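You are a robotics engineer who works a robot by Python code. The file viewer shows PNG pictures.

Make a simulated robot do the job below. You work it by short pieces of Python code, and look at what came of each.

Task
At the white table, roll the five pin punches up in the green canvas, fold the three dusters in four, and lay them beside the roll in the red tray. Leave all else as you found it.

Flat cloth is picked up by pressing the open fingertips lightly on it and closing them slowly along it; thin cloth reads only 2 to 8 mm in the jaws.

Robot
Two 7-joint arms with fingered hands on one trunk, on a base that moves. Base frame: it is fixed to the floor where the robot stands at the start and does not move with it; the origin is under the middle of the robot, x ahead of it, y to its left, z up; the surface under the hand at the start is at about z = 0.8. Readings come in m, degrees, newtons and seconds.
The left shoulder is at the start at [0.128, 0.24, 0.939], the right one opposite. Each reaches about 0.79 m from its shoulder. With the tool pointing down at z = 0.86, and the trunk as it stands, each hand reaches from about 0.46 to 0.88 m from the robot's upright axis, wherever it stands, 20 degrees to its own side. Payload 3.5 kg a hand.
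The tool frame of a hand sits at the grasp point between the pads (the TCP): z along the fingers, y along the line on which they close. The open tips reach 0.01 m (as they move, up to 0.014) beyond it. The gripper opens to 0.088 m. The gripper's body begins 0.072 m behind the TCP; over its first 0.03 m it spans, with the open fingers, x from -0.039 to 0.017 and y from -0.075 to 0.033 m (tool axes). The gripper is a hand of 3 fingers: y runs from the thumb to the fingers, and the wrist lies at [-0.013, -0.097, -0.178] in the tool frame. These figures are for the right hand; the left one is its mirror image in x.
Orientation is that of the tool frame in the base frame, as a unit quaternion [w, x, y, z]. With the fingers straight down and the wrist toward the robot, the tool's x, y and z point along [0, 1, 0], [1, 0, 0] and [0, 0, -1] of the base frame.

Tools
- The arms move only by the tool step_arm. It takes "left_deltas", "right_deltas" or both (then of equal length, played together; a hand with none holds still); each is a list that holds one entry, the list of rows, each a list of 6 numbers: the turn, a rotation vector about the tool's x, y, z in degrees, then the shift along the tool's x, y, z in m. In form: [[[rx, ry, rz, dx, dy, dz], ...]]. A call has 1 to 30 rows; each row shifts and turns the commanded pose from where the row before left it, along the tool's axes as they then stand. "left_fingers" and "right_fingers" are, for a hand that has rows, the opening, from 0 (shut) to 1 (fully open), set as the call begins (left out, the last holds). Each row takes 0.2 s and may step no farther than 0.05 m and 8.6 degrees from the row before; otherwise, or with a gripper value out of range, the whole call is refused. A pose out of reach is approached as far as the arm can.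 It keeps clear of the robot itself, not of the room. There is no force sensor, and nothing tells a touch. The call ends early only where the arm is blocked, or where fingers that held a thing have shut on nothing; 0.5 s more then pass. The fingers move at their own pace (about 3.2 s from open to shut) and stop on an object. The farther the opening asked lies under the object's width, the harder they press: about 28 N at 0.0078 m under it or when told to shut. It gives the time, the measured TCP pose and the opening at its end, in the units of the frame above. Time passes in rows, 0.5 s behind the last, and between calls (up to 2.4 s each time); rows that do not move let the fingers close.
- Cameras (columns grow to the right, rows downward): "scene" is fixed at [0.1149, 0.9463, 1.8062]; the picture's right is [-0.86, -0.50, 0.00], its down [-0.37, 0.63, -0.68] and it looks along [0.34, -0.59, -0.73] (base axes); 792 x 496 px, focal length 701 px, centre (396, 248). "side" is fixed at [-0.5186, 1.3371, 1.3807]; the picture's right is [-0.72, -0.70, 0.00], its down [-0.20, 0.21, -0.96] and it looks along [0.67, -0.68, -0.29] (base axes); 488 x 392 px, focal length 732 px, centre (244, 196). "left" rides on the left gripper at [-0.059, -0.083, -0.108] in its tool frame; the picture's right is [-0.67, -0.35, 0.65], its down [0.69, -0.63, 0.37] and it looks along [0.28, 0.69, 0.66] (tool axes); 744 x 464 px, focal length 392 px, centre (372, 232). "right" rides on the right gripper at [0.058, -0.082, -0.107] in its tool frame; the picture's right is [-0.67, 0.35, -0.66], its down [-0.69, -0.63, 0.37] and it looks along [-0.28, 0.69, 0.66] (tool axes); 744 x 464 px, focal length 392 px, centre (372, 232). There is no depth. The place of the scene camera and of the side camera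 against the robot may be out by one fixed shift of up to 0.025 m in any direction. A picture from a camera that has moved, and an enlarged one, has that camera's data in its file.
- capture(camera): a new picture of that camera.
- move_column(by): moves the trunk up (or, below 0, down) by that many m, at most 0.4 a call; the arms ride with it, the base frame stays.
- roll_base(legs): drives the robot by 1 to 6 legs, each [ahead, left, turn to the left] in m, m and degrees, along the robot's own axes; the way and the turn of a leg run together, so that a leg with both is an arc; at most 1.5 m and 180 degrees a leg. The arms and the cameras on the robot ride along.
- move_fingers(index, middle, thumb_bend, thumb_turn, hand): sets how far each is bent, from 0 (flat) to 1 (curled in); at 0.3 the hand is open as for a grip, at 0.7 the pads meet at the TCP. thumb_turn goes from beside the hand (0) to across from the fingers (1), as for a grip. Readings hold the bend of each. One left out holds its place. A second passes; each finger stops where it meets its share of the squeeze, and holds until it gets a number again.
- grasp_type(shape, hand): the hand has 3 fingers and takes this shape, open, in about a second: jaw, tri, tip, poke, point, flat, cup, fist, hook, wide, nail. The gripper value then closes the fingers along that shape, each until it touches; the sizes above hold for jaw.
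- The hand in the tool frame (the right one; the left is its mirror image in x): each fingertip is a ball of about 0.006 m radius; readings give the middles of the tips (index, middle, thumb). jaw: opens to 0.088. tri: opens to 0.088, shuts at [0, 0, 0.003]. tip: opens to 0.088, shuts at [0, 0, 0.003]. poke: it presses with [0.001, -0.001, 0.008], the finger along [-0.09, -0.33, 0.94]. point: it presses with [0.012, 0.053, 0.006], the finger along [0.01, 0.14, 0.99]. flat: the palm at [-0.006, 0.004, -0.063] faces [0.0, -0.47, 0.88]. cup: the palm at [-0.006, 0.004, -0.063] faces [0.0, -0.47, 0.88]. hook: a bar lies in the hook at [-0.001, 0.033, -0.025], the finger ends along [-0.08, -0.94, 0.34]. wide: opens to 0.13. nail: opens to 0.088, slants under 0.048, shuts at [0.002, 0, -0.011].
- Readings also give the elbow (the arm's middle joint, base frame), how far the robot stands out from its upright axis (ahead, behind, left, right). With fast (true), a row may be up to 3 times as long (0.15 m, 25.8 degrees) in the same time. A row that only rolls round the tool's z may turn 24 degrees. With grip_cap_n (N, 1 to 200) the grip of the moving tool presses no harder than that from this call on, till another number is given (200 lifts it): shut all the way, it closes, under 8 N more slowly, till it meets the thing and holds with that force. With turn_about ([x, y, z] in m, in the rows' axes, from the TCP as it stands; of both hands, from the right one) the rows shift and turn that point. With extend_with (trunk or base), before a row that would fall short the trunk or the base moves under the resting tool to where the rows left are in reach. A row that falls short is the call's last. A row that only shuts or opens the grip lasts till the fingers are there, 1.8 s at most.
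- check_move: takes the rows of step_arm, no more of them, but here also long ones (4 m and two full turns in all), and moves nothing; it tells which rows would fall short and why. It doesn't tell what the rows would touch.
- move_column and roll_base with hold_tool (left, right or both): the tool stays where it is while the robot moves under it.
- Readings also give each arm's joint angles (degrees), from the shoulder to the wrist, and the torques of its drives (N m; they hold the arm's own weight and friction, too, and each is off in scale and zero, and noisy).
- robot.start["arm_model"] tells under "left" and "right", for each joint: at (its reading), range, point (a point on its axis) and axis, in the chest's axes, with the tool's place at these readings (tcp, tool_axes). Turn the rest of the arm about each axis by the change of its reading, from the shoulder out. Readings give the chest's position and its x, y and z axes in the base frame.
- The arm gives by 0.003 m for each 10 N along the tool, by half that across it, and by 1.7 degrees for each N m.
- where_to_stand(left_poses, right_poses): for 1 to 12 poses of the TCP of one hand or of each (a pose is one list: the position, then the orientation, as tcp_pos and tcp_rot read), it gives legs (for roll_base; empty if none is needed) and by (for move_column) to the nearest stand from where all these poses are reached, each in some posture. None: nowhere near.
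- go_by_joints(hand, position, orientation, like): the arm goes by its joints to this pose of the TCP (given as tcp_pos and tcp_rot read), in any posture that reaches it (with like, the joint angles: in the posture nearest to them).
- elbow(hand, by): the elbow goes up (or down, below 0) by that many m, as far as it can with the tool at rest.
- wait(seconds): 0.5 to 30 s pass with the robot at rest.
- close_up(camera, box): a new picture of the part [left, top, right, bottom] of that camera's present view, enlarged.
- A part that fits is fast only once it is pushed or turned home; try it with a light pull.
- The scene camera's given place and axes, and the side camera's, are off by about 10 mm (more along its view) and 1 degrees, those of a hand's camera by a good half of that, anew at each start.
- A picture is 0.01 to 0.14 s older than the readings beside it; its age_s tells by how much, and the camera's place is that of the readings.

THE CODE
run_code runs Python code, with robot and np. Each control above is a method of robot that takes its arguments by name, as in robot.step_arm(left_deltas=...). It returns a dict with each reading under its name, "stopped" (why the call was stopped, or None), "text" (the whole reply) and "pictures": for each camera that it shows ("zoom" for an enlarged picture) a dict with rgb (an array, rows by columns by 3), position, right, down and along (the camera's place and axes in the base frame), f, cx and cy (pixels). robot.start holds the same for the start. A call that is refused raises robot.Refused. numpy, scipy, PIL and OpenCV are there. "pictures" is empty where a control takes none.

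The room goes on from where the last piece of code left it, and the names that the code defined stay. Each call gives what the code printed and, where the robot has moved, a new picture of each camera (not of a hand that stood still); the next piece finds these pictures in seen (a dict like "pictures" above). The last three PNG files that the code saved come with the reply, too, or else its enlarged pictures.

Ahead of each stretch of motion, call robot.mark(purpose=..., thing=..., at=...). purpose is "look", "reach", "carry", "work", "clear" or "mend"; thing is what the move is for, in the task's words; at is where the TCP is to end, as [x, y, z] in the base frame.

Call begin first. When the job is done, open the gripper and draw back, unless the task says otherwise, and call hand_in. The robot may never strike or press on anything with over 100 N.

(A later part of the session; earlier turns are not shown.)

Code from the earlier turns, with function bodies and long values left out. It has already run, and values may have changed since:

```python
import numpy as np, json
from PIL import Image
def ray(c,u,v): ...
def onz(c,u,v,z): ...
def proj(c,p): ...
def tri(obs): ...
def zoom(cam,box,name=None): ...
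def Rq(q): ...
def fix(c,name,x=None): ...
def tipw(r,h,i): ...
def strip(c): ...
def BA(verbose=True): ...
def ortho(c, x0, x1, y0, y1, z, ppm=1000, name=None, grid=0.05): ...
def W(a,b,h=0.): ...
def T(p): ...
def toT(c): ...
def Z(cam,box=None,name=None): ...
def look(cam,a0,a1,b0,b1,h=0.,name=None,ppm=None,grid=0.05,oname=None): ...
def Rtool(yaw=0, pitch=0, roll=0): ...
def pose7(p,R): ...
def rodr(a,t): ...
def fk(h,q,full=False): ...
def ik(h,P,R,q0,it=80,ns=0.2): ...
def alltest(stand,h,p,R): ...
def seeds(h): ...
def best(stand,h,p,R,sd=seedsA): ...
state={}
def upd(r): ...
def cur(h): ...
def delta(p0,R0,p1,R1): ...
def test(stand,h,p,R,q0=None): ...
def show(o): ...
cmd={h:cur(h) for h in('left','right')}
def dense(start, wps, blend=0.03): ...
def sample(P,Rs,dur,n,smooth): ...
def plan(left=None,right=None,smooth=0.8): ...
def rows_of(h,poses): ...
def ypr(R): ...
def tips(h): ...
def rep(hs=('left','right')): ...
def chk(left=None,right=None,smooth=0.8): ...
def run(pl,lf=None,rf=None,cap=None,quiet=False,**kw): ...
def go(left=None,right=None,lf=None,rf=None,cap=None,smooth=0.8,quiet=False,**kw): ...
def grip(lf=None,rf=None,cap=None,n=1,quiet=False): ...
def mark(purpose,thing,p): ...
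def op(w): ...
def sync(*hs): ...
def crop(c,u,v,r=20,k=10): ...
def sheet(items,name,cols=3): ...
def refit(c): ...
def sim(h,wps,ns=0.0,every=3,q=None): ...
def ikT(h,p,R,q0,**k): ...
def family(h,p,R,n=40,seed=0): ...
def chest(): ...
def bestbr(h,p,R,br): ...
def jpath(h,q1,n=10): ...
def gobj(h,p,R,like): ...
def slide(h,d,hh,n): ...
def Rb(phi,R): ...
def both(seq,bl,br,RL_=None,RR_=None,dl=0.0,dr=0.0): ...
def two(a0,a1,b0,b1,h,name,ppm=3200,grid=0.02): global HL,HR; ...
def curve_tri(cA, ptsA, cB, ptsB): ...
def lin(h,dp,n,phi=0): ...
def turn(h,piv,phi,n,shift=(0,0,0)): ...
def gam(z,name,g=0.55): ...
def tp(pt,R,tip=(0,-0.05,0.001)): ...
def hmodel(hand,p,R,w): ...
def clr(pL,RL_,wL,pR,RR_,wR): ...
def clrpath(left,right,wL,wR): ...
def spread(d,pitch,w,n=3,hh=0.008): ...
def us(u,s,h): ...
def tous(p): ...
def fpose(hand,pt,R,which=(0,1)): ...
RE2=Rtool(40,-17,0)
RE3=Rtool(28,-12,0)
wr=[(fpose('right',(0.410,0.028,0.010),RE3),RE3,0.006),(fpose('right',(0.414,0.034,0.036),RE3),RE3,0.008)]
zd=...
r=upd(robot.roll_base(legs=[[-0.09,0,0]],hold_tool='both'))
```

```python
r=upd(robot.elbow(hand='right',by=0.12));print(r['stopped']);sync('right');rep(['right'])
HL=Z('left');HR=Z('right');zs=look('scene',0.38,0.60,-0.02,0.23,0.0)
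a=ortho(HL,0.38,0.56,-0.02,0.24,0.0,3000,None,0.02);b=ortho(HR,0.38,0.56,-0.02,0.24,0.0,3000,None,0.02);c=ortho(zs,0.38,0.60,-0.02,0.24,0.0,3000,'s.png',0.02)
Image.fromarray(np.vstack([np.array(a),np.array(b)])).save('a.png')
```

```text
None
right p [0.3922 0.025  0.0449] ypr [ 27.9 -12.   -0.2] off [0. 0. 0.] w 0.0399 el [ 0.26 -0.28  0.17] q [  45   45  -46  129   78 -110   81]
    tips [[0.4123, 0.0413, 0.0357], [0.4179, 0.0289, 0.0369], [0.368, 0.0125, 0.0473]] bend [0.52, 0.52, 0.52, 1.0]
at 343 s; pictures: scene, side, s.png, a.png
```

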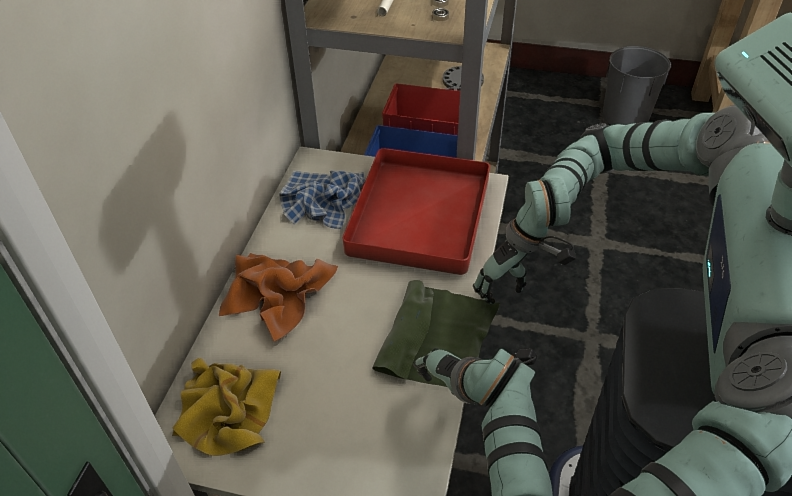

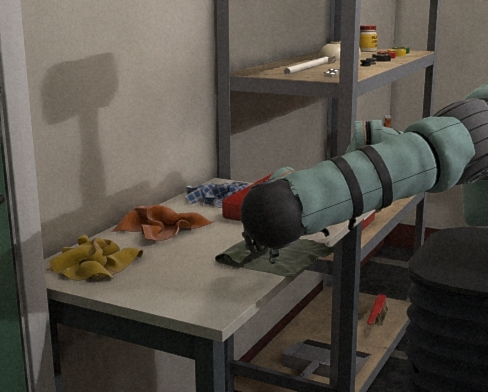

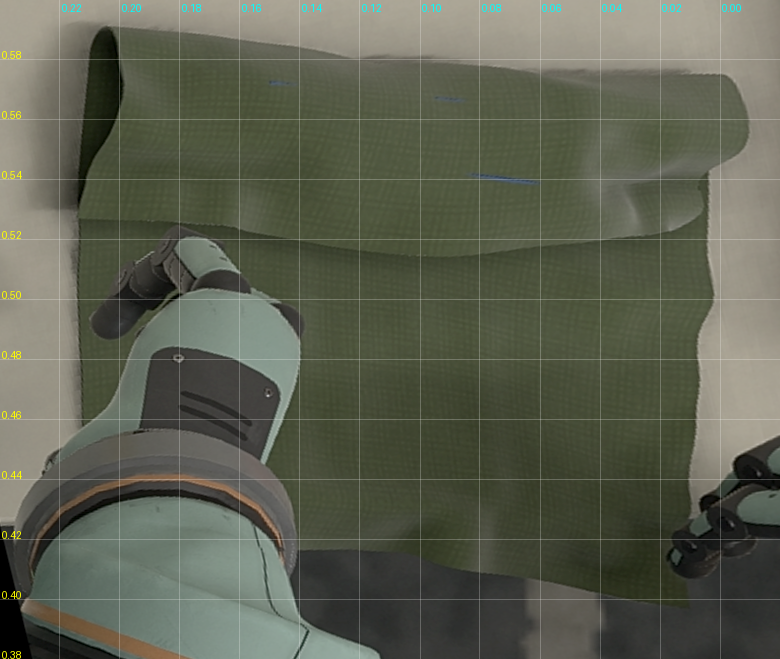

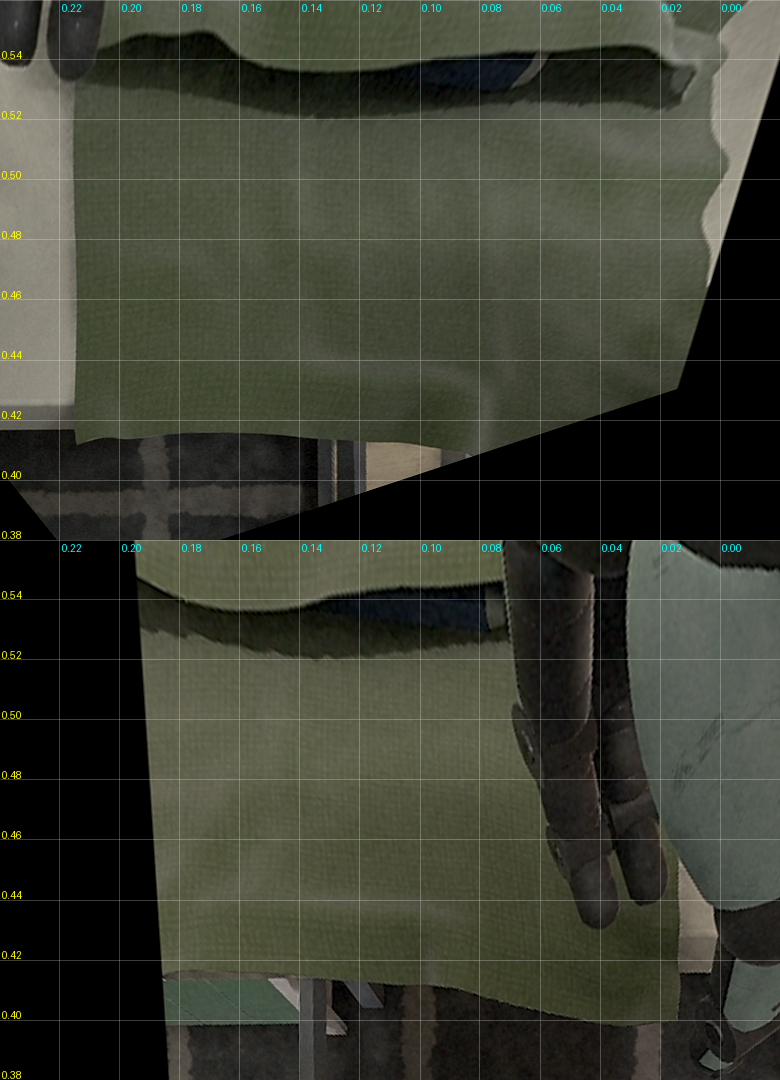

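```python
def fp2(pt,R,w):
    # TCP pose for the fingers' midpoint (ball centres) at pt, for opening w
    return tuple(np.array(pt)-R@np.array([0,w/2+0.0055,0.0032]))
RLq=Rtool(-20,20,0);RRq=Rtool(14,20,0)
FLp=np.array([0.447,0.180,0.0076]);FRp=np.array([0.440,0.043,0.0076])
wl=[(fp2(FLp+[0,0.005,0.036],RLq,0.045),RLq,0.02),(fp2(FLp,RLq,0.045),RLq,0.008)]
wr=[(fp2(FRp+[0,0,0.036],RRq,0.05),RRq,0.02),(fp2(FRp,RRq,0.05),RRq,0.008)]
print(clrpath(wl,wr,0.045,0.05));sim('left',wl,every=5);sim('right',wr,every=5)
r=robot.check_move(**{h+'_deltas':[rows_of(h,ps)] for h,ps in plan(wl,wr).items()});print(r['text'][:200])
```

```text
(np.float64(0.065), 12, 12)
0 [0.46 0.23 0.05] err 0.000 m 19 [ 59  62 -70 125  43 -60  88] el [0.27 0.59 0.26] wr [0.36 0.32 0.2 ]
5 [0.42 0.19 0.02] err 0.000 m 14 [ 49  47 -73 130  20 -87 104] el [0.26 0.54 0.18] wr [0.28 0.26 0.16]
9 [0.42 0.19 0.  ] err 0.000 m 18 [ 48  46 -75 126  16 -84 104] el [0.26 0.54 0.17] wr [0.28 0.25 0.14]
0 [0.39 0.03 0.04] err 0.000 m 15 [  44   45  -46  129   75 -109   81] el [ 0.25 -0.28  0.16] wr [ 0.34 -0.01  0.24]
5 [0.41 0.04 0.04] err 0.000 m 9 [ 28  42 -50 135  24 -93  86] el [ 0.18 -0.28  0.11] wr [ 0.27 -0.01  0.18]
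10 [0.41 0.04 0.  ] err 0.000 m 13 [ 26  42 -54 131  12 -84  87] el [ 0.17 -0.28  0.11] wr [ 0.27 -0.01  0.14]
11 [0.41 0.04 0.  ] err 0.000 m 14 [ 25  42 -54 130  12 -84  87] el [ 0.17 -0.28  0.11] wr [ 0.27 -0.01  0.13]
every row is in reach
left fingertips at the last pose, as now bent (base frame): [[0.374, 0.292, 0.806], [0.375, 0.306, 0.806], [0.331, 0.3, 0.79]]
right fingertips at the last pose, as now bent (bas
at 343 s; pictures: scene, side
```

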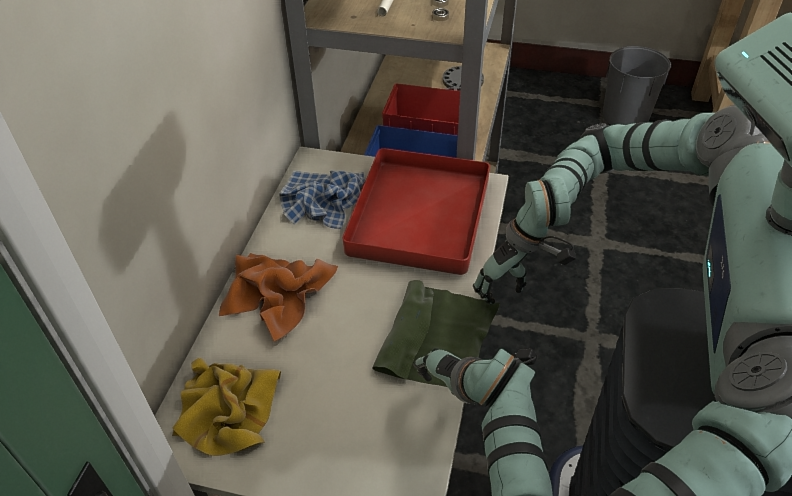

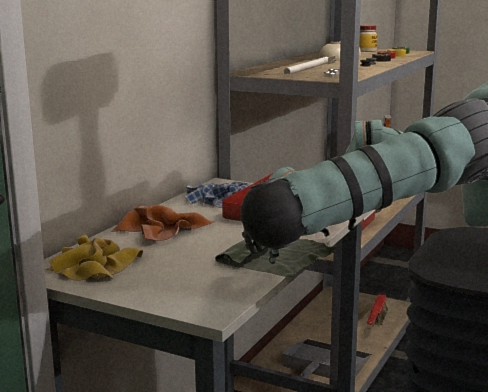

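```python
mark('reach','green canvas',wl[-1][0])
go(left=wl,right=wr,lf=op(0.045),rf=op(0.05))
zd=look('side',0.37,0.47,0.0,0.22,-0.01);gam(zd,'d.png',0.5)
```

```text
left p [0.4206 0.1892 0.0012] ypr [-20.1  20.1  -0. ] off [-0.7 -0.2  0.2] w 0.0441 el [0.25 0.54 0.16] q [ 47  45 -74 127  16 -85 104]
    tips [[0.445, 0.1749, 0.008], [0.4486, 0.1883, 0.0083], [0.3957, 0.1986, -0.0119]] bend [0.5, 0.5, 0.5, 1.0]
right p [ 0.4105  0.0353 -0.0002] ypr [13.9 19.6  0. ] off [-0.6 -0.5 -0.4] w 0.0479 el [ 0.17 -0.28  0.11] q [ 25  42 -54 131  12 -85  88]
    tips [[0.439, 0.0476, 0.0076], [0.4418, 0.0339, 0.0074], [0.3832, 0.0285, -0.0135]] bend [0.48, 0.48, 0.49, 1.0]
at 346 s; pictures: scene, right, left, side, d.png
```

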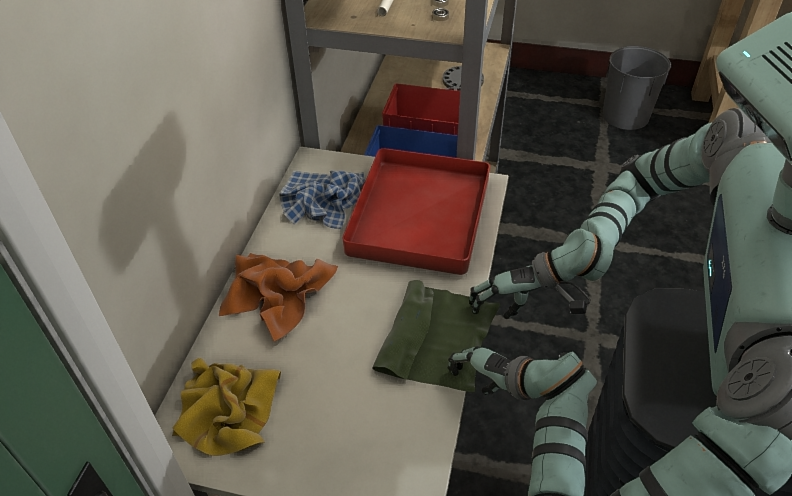

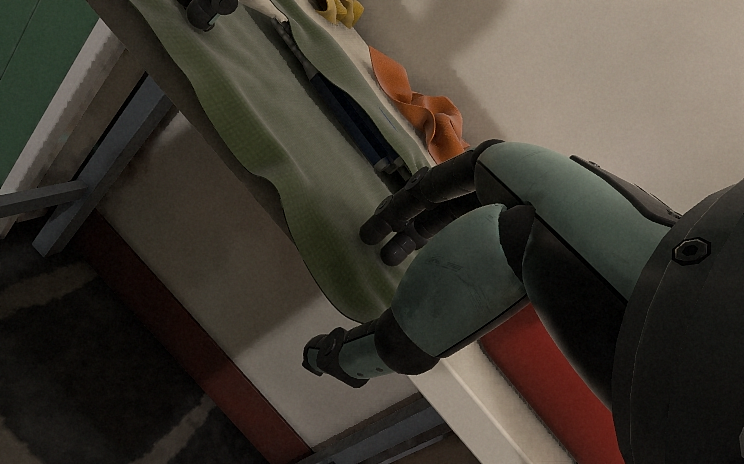

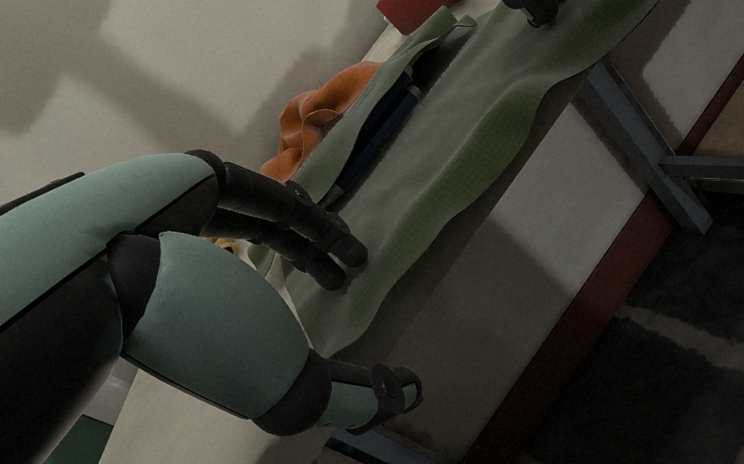

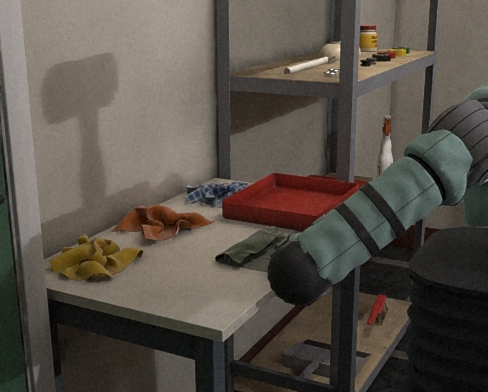

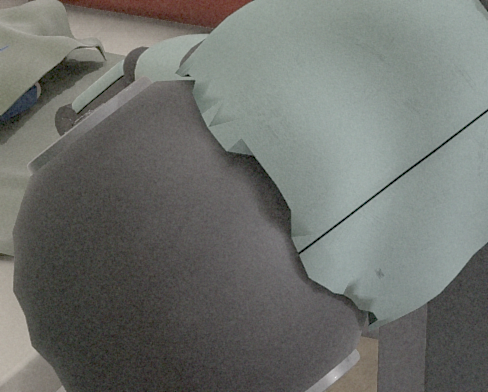

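```python
HR=Z('right');HL=Z('left');zs=look('scene',0.38,0.46,-0.0,0.10,-0.008);gam(zs,'s.png',0.55)
o=curve_tri(HR,[(300,262),(318,288),(345,314),(360,322)],HL,[(545,93),(570,77),(600,58),(620,40),(640,18),(652,2)])
gam(Z('left',[300,240,440,400]),'l.png',0.45)
```

```text
[ 0.3935  0.0593 -0.002 ] [0. 0.]
[ 0.4056  0.0463 -0.0111] [0.0004 0.0004]
[ 0.4432  0.0227 -0.0349] [0. 0.]
[ 0.4826  0.004  -0.0567] [0. 0.]
at 346 s; pictures: s.png, l.png
```

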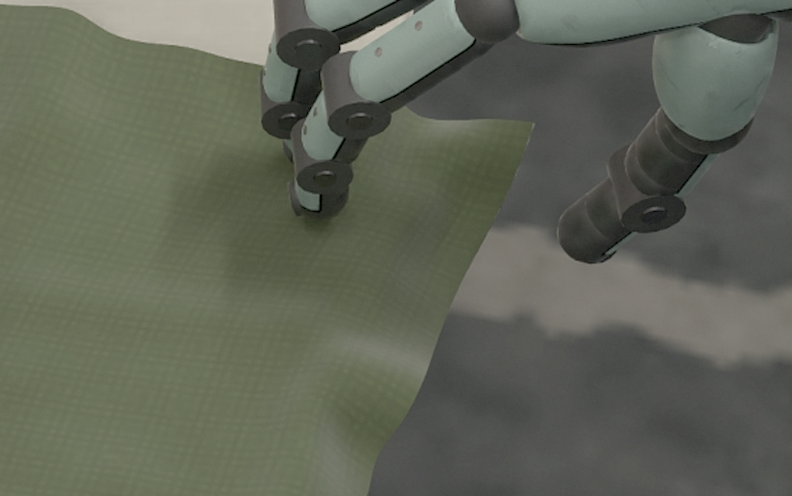

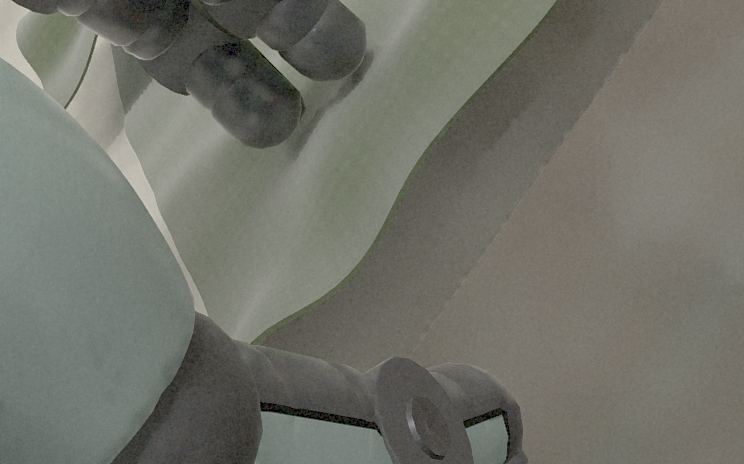

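```python
o=curve_tri(HR,[(300,262),(318,288),(345,314),(360,322)],zs,[(533,124),(515,172),(492,228),(465,280),(445,325),(425,380),(395,430)])
```

```text
[ 0.408   0.0591 -0.0118] [0. 0.]
[ 0.4057  0.0463 -0.0117] [0. 0.]
[ 0.4016  0.0321 -0.007 ] [0. 0.]
[ 0.4001  0.0265 -0.0031] [0. 0.]
at 346 s; pictures: none, as the robot has not moved
```

```python
def stage(pL,pR,wL0,wL1,wR0,wR1,n,FL_=None,FR_=None,**kw):
    # fingers' midpoints stay; pitch goes to pL,pR; opening from w0 to w1
    pl={}
    for h,Fp,yw,p1,w0,w1 in(('left',FLp if FL_ is None else FL_,-20,pL,wL0,wL1),('right',FRp if FR_ is None else FR_,14,pR,wR0,wR1)):
        p0=ypr(cmd[h][1])[1];pl[h]=[]
        for i in range(n):
            s=(i+1)/n;R=Rtool(yw,p0+(p1-p0)*s,0);pl[h].append((np.array(fp2(Fp,R,w0+(w1-w0)*s)),R))
    return run(pl,**kw)
mark('work','green canvas',(0.432,0.041,0.01))
stage(26,28,0.045,0.045,0.05,0.05,2,quiet=True)
stage(26,28,0.045,0.027,0.05,0.021,6,lf=op(0.027),rf=op(0.021),cap=7)
gam(Z('left',[280,200,460,400]),'l.png',0.45);gam(Z('right',[270,190,460,400]),'r.png',0.45)
```

```text
left p [0.4296 0.1858 0.0026] ypr [-20.2  25.8   0.1] off [-0.  -0.5  0.5] w 0.0277 el [0.25 0.54 0.16] q [ 46  45 -76 126   6 -82 106]
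    tips [[0.4462, 0.1736, 0.0092], [0.4508, 0.1873, 0.0084], [0.4137, 0.1922, -0.0083]] bend [0.58, 0.58, 0.57, 1.0]
right p [0.4247 0.0391 0.0025] ypr [13.9 27.8 -0. ] off [-0.2 -0.1 -0.4] w 0.0186 el [ 0.16 -0.28  0.1 ] q [ 24  42 -56 129  -1 -77  90]
    tips [[0.4335, 0.0456, 0.0056], [0.4414, 0.0332, 0.0066], [0.4165, 0.0381, -0.0025]] bend [0.67, 0.62, 0.63, 1.0]
at 349 s; pictures: scene, right, left, side, l.png, r.png
```

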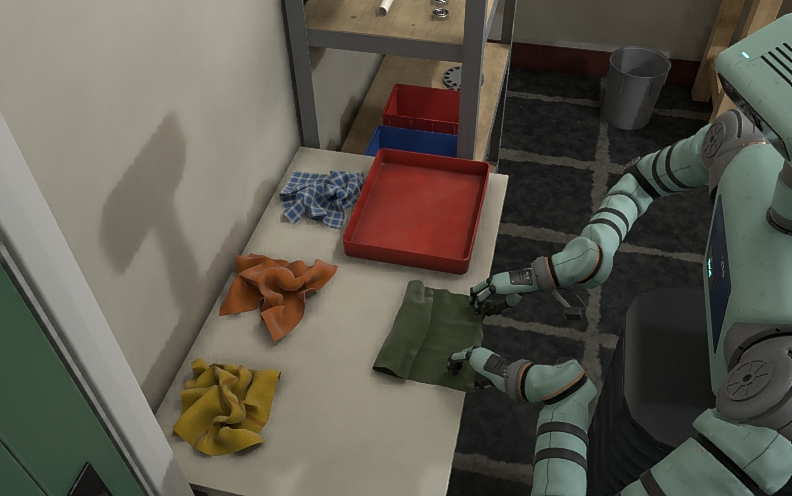

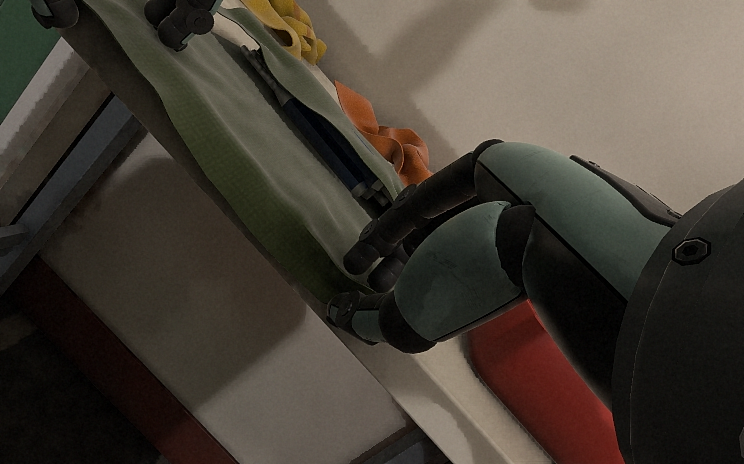

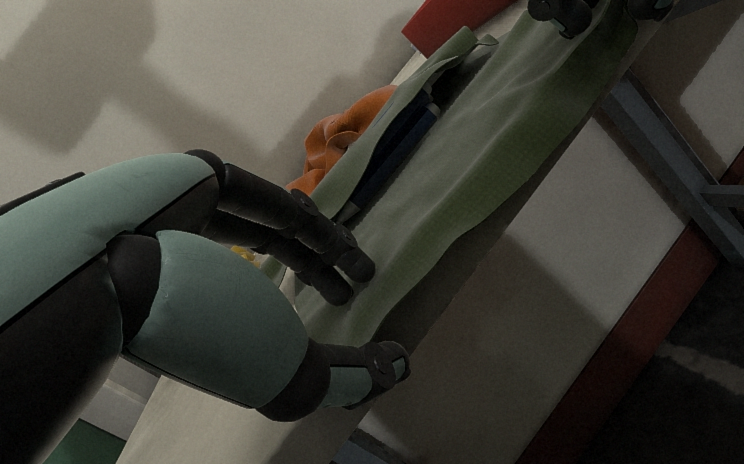

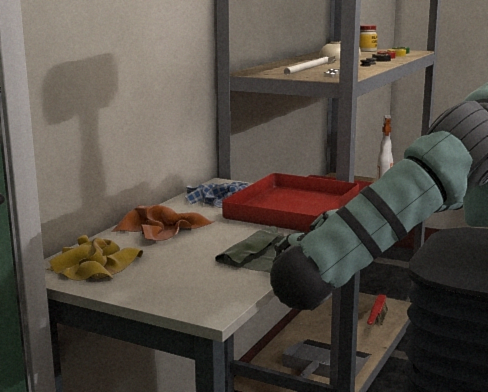

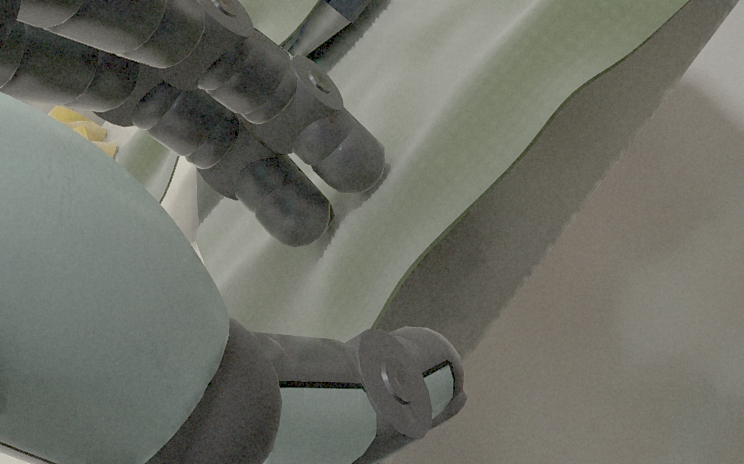

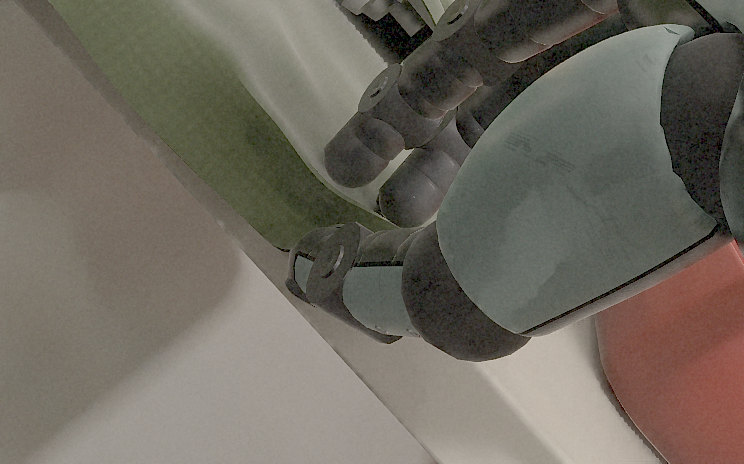

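```python
def rstage(F1,p1,w0,w1,n,yw=14,h='right'):
    pc,Rc=cmd[h];F0=pc+Rc@np.array([0,w0/2+0.0055,0.0032]);p0=ypr(Rc)[1];out=[]
    for i in range(n):
        s=(i+1)/n;R=Rtool(yw,p0+(p1-p0)*s,0);out.append((np.array(fp2(F0+(np.array(F1)-F0)*s,R,w0+(w1-w0)*s)),R))
    return out
mark('mend','green canvas',(0.455,0.045,0.01))
run({'right':rstage((0.466,0.056,0.0115),24,0.021,0.078,11)},rf=op(0.078),cap=10)
gam(Z('right',[250,190,480,420]),'r.png',0.45)
HR=Z('right');zs=look('scene',0.38,0.46,-0.0,0.10,-0.008);gam(zs,'s.png',0.55)
```

```text
right p [ 0.4246  0.046  -0.0043] ypr [13.8 23.9  0.1] off [-0.7  0.1 -0.6] w 0.079 el [ 0.17 -0.27  0.1 ] q [ 26  40 -56 127   4 -80  89]
    tips [[0.4639, 0.0614, 0.0108], [0.4685, 0.0469, 0.0106], [0.3859, 0.0364, -0.0251]] bend [0.35, 0.34, 0.33, 0.98]
at 351 s; pictures: scene, right, side, r.png, s.png
```

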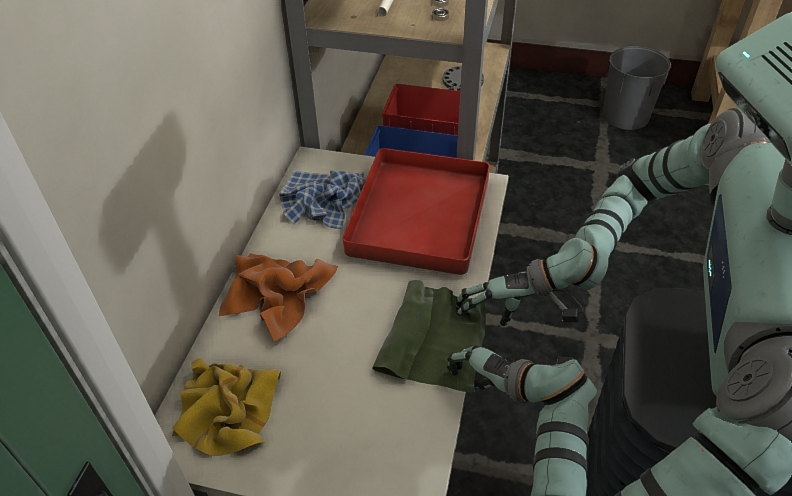

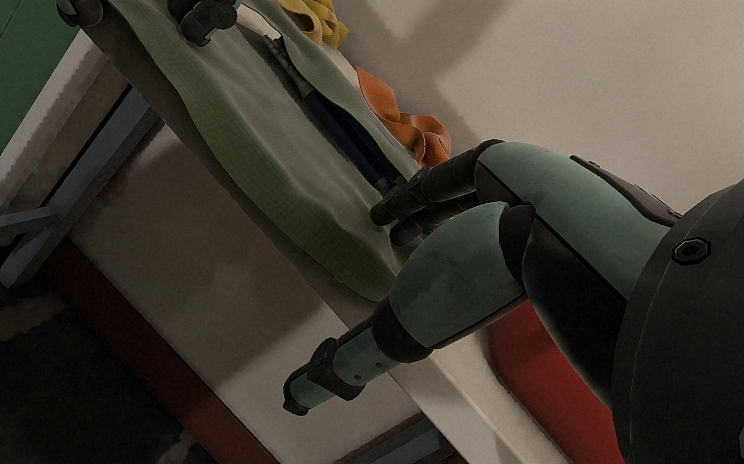

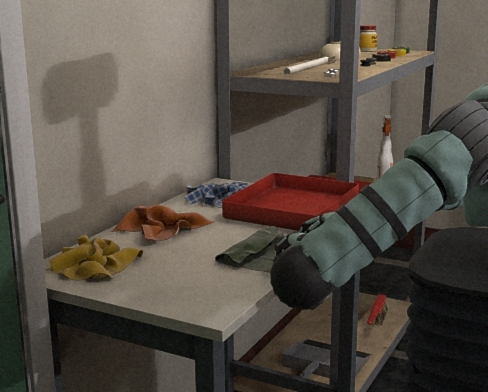

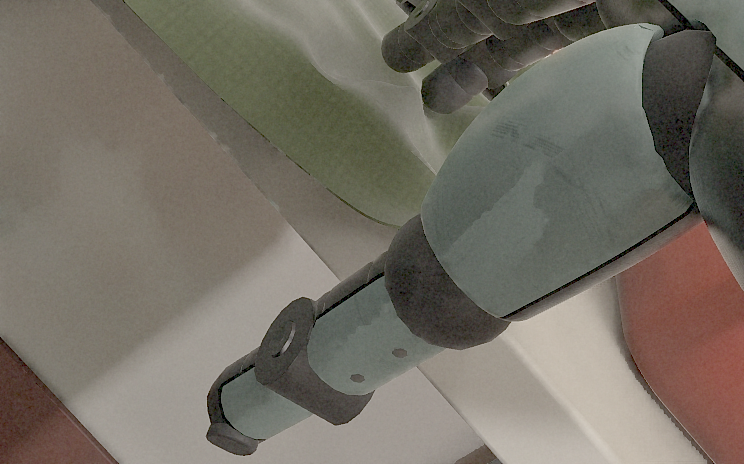

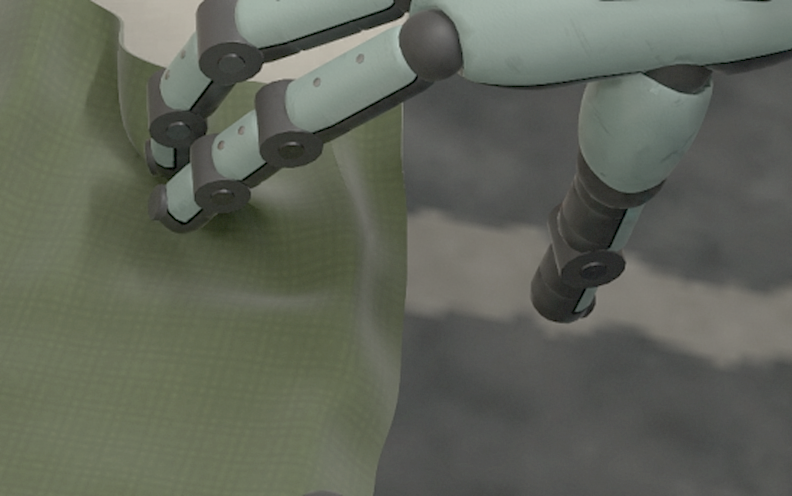

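```python
o=curve_tri(HR,[(270,222),(300,250),(330,275),(360,297),(378,302)],zs,[(402,100),(404,160),(407,230),(405,310),(400,390),(385,440),(373,490)])
print(tri([(HR,380,214),(zs,160,207)]))
zs2=look('scene',0.39,0.56,-0.01,0.23,0.0);ortho(zs2,0.39,0.56,-0.01,0.23,0.0,3500,'a.png',0.02)
```

```text
[ 0.4151  0.0889 -0.0095] [0. 0.]
[ 0.4152  0.0735 -0.0078] [0. 0.]
[ 0.417   0.0585 -0.006 ] [0.0001 0.0001]
[ 0.4191  0.0443 -0.0036] [0.0001 0.0001]
[0.4207 0.0379 0.0003] [0.0001 0.0001]
(array([0.4696, 0.0613, 0.0104]), array([0.0011, 0.0011]))
at 351 s; pictures: a.png
```

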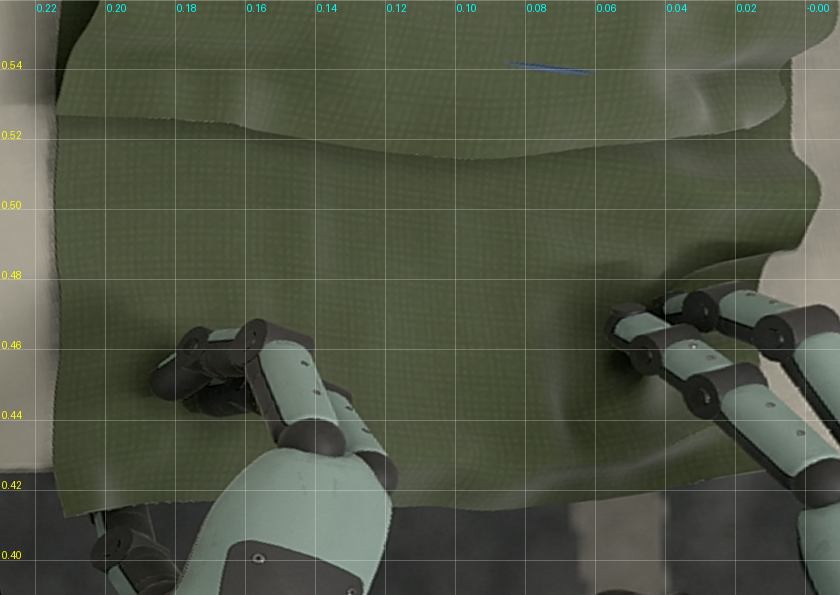

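```python
run({'right':rstage((0.448,0.050,0.0092),27,0.078,0.029,11)},rf=op(0.029),cap=10)
gam(Z('right',[270,190,460,400]),'r0.png',0.45)
pl={}
for h,yw,w0,F1 in(('left',-20,0.027,(0.446,0.180,0.0062)),('right',14,0.029,(0.446,0.049,0.0062))):
    pc,Rc=cmd[h];F0=pc+Rc@np.array([0,w0/2+0.0055,0.0032]);p0=ypr(Rc)[1];pl[h]=[]
    for i in range(8):
        s=min(1,(i+1)/4);t=min(1,(i+1)/7);R=Rtool(yw,p0+(-0.5-p0)*s,0)
        pl[h].append((np.array(fp2(F0+(np.array(F1)-F0)*s,R,w0*(1-t))),R))
mark('work','green canvas',tuple(pl['right'][-1][0]))
run(pl,lf=0,rf=0,cap=7,quiet=True);grip(lf=0,rf=0,cap=7)
gam(Z('left',[280,220,470,420]),'l.png',0.45);gam(Z('right',[260,200,450,400]),'r.png',0.45)
```

```text
right p [0.4287 0.046  0.0027] ypr [13.8 26.7  0.2] off [-0.6  0.7 -0.3] w 0.0179 el [ 0.17 -0.27  0.1 ] q [ 25  41 -56 128   1 -78  89]
    tips [[0.4409, 0.0545, 0.005], [0.4467, 0.0397, 0.0068], [0.4164, 0.0427, -0.0057]] bend [0.63, 0.61, 0.61, 1.0]
left p [0.4403 0.1815 0.0106] ypr [-20.2  -0.7   0.1] off [-0.5 -0.4  1.2] w 0.0 el [0.31 0.51 0.2 ] q [ 60  42 -69 119  54 -90  96]
    tips [[0.4396, 0.1744, 0.0079], [0.4431, 0.1911, 0.0071], [0.4326, 0.1842, 0.0063]] bend [0.7, 0.72, 0.7, 1.0]
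right p [0.4406 0.0487 0.009 ] ypr [14.2 -0.3  0.3] off [-0.1  1.  -0.4] w 0.0065 el [ 0.23 -0.24  0.12] q [  38   35  -45  121   51 -104   84]
    tips [[0.4436, 0.0544, 0.0062], [0.4499, 0.0421, 0.0062], [0.4347, 0.0465, 0.008]] bend [0.71, 0.7, 0.66, 1.0]
at 357 s; pictures: scene, right, left, side, r0.png, l.png, r.png
```

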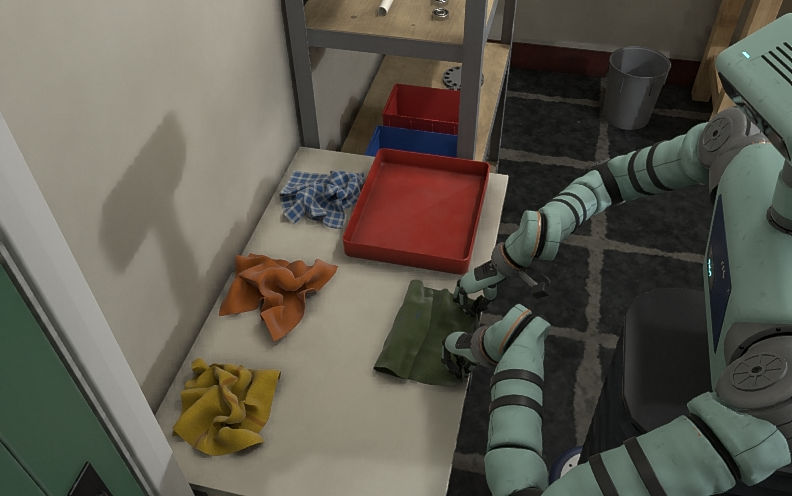

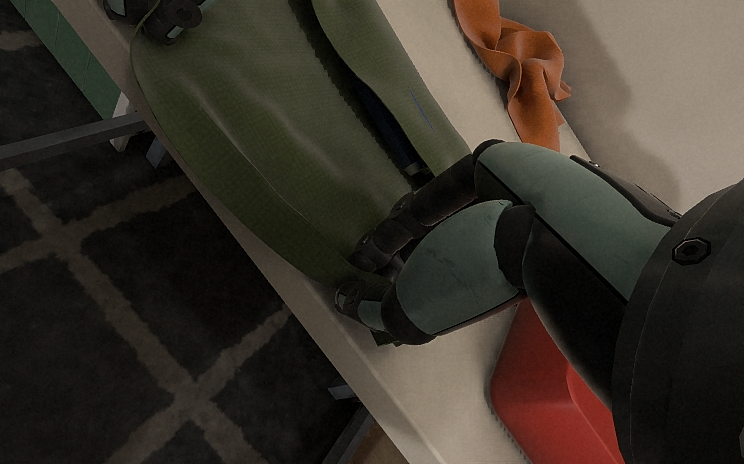

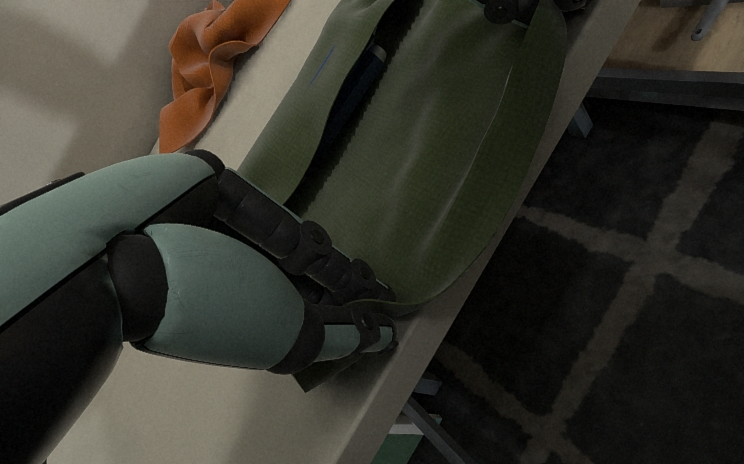

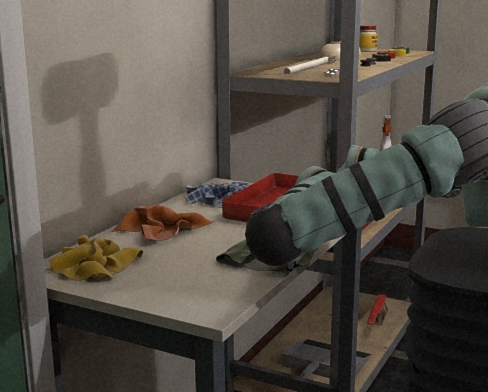

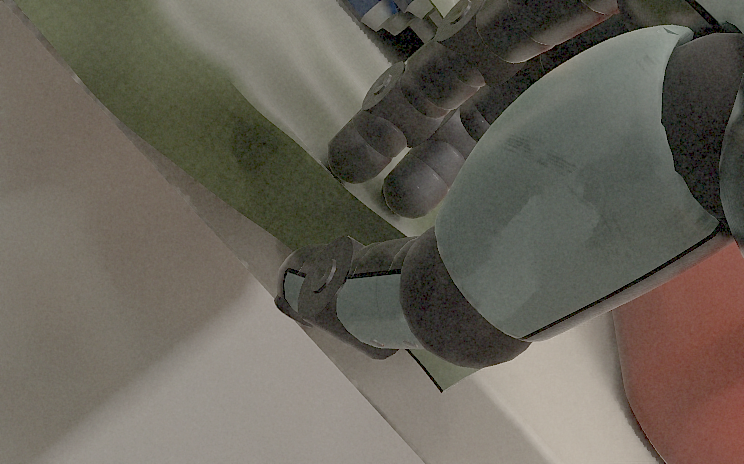

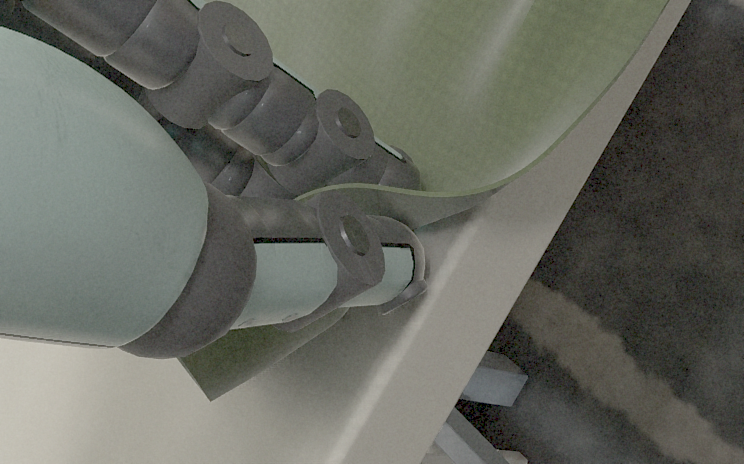

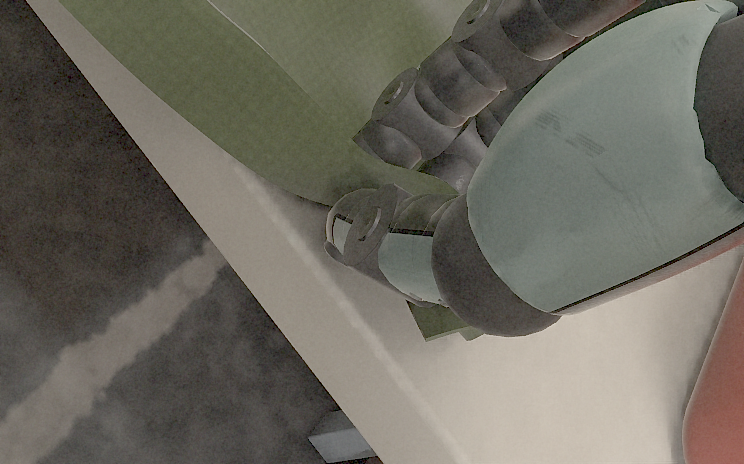

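```python
RLw=Rtool(-22,0);RRw=Rtool(11,0)
seq=[(-0.128,0.036,0.0,0.010),(-0.090,0.054,0.3,0.012),(-0.035,0.053,0.8,0.012),(-0.005,0.048,1.0,0.008)]
wl=[(us(u-0.008*(1-f),0.048+0.015*f,h),RLw,s) for u,h,f,s in seq]
wr=[(us(u+0.006*(1-f),-0.086+0.011*f,h),RRw,s) for u,h,f,s in seq]
print(clrpath(wl,wr,0,0))
mark('work','green canvas',us(0.019,0.063,0.019))
go(left=wl,right=wr)
zd=look('side',0.48,0.61,0.0,0.22,0.015);gam(zd,'d.png',0.5)
zs=look('scene',0.48,0.61,0.0,0.23,0.015);gam(zs,'s.png',0.55)
```

```text
(np.float64(0.027), 12, 12)
left p [0.5759 0.1825 0.0483] ypr [-22.2  -0.    0.2] off [-0.1 -0.7  0.3] w 0.0 el [0.34 0.48 0.24] q [ 71  39 -64  92  64 -74  70]
    tips [[0.5749, 0.1754, 0.0456], [0.5782, 0.1911, 0.0438], [0.5683, 0.1855, 0.0439]] bend [0.7, 0.72, 0.7, 1.0]
right p [0.5608 0.0465 0.0475] ypr [11.1 -0.1  0.1] off [ 0.   0.5 -0.5] w 0.0038 el [ 0.29 -0.2   0.15] q [ 52  30 -39  99  56 -98  73]
    tips [[0.5646, 0.0525, 0.0448], [0.5674, 0.0376, 0.0455], [0.5549, 0.0446, 0.0465]] bend [0.7, 0.71, 0.68, 1.0]
at 361 s; pictures: scene, right, left, side, d.png, s.png
```

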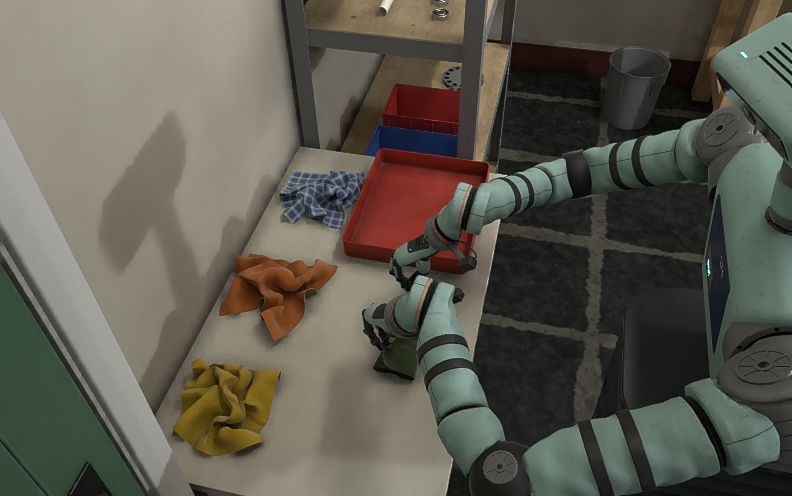

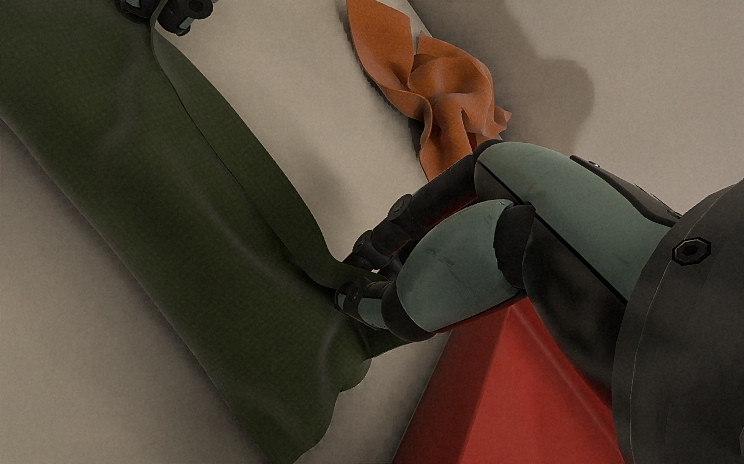

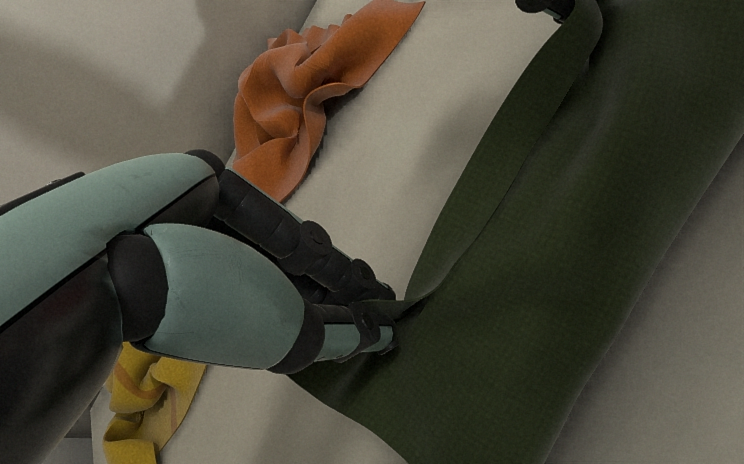

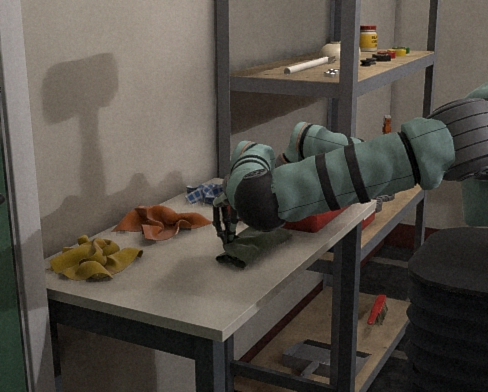

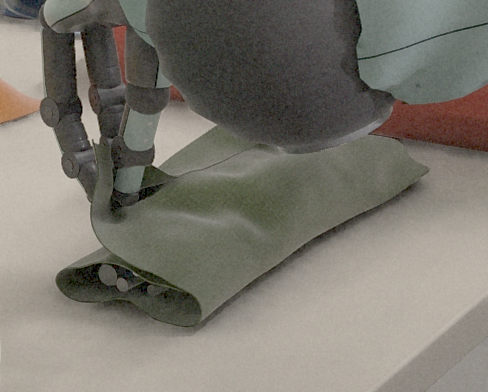

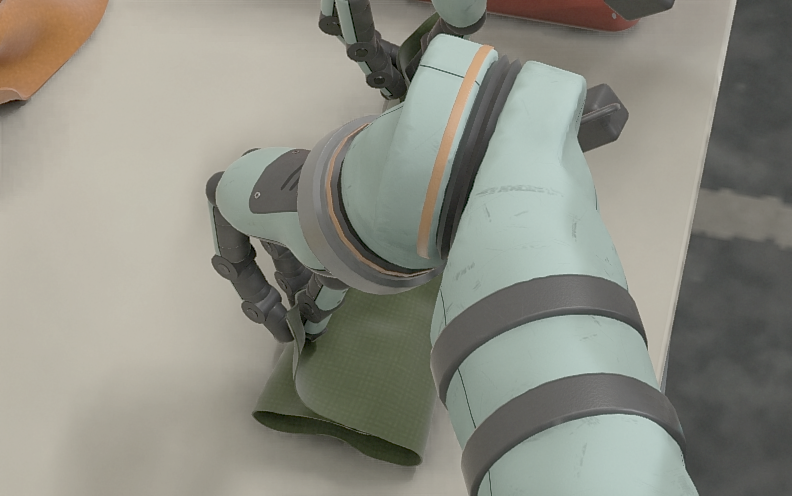

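```python
HL=Z('left');HR=Z('right')
for p in [(200,320),(255,280),(305,243),(370,205),(426,172)]: print('side',tous(onz(zd,*p,0.004)))
for p in [(740,140),(680,220),(620,320),(560,430)]: print('L',tous(onz(HL,*p,0.008)))
for p in [(20,140),(100,240),(180,340),(250,440)]: print('R',tous(onz(HR,*p,0.008)))
print(tous(onz(zs,420,462,0.005)),tous(onz(zs,252,415,0.005)))
```

```text
side [-0.0661  0.0866  0.004 ]
side [-0.0606  0.0366  0.004 ]
side [-0.0549 -0.012   0.004 ]
side [-0.0539 -0.0683  0.004 ]
side [-0.0528 -0.1197  0.004 ]
L [-0.0588 -0.0511  0.008 ]
L [-0.0584 -0.0215  0.008 ]
L [-0.0612  0.0149  0.008 ]
L [-0.0657  0.0541  0.008 ]
R [-0.0625  0.0365  0.008 ]
R [-0.0601 -0.0061  0.008 ]
R [-0.0576 -0.0519  0.008 ]
R [-0.0578 -0.0981  0.008 ]
[-0.0687  0.0878  0.005 ] [0.0051 0.0899 0.005 ]
at 361 s; pictures: none, as the robot has not moved
```

```python
seq=[(0.014,0.043,0.005),(0.023,0.031,0.005),(0.021,0.019,0.004)]
wl=[(us(u+0.004,0.063,h),RLw,s) for u,h,s in seq]
wr=[(us(u-0.001,-0.075,h),RRw,s) for u,h,s in seq]
go(left=wl,right=wr)
zd=look('side',0.49,0.62,0.0,0.22,0.015);gam(zd,'d.png',0.5)
zd2=look('side',0.52,0.61,0.17,0.22,0.008);gam(zd2,'d2.png',0.42)
two(0.49,0.63,-0.02,0.23,0.012,'a.png',ppm=3300)
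```

```text
left p [0.6055 0.1788 0.0192] ypr [-22.2   0.1   0.1] off [-0.2 -1.1  0.2] w 0.0 el [0.34 0.45 0.23] q [ 70  34 -64  80  62 -67  62]
    tips [[0.6046, 0.1717, 0.0165], [0.6079, 0.1874, 0.0147], [0.598, 0.1817, 0.0148]] bend [0.7, 0.72, 0.7, 1.0]
right p [0.5858 0.0441 0.0188] ypr [11.1 -0.1  0.1] off [ 0.1  0.9 -0.2] w 0.0038 el [ 0.29 -0.19  0.15] q [ 52  29 -40  90  52 -88  67]
    tips [[0.5896, 0.0502, 0.0161], [0.5923, 0.0352, 0.0168], [0.5798, 0.0422, 0.0178]] bend [0.7, 0.71, 0.68, 1.0]
at 366 s; pictures: scene, right, left, side, d.png, d2.png, a.png
```

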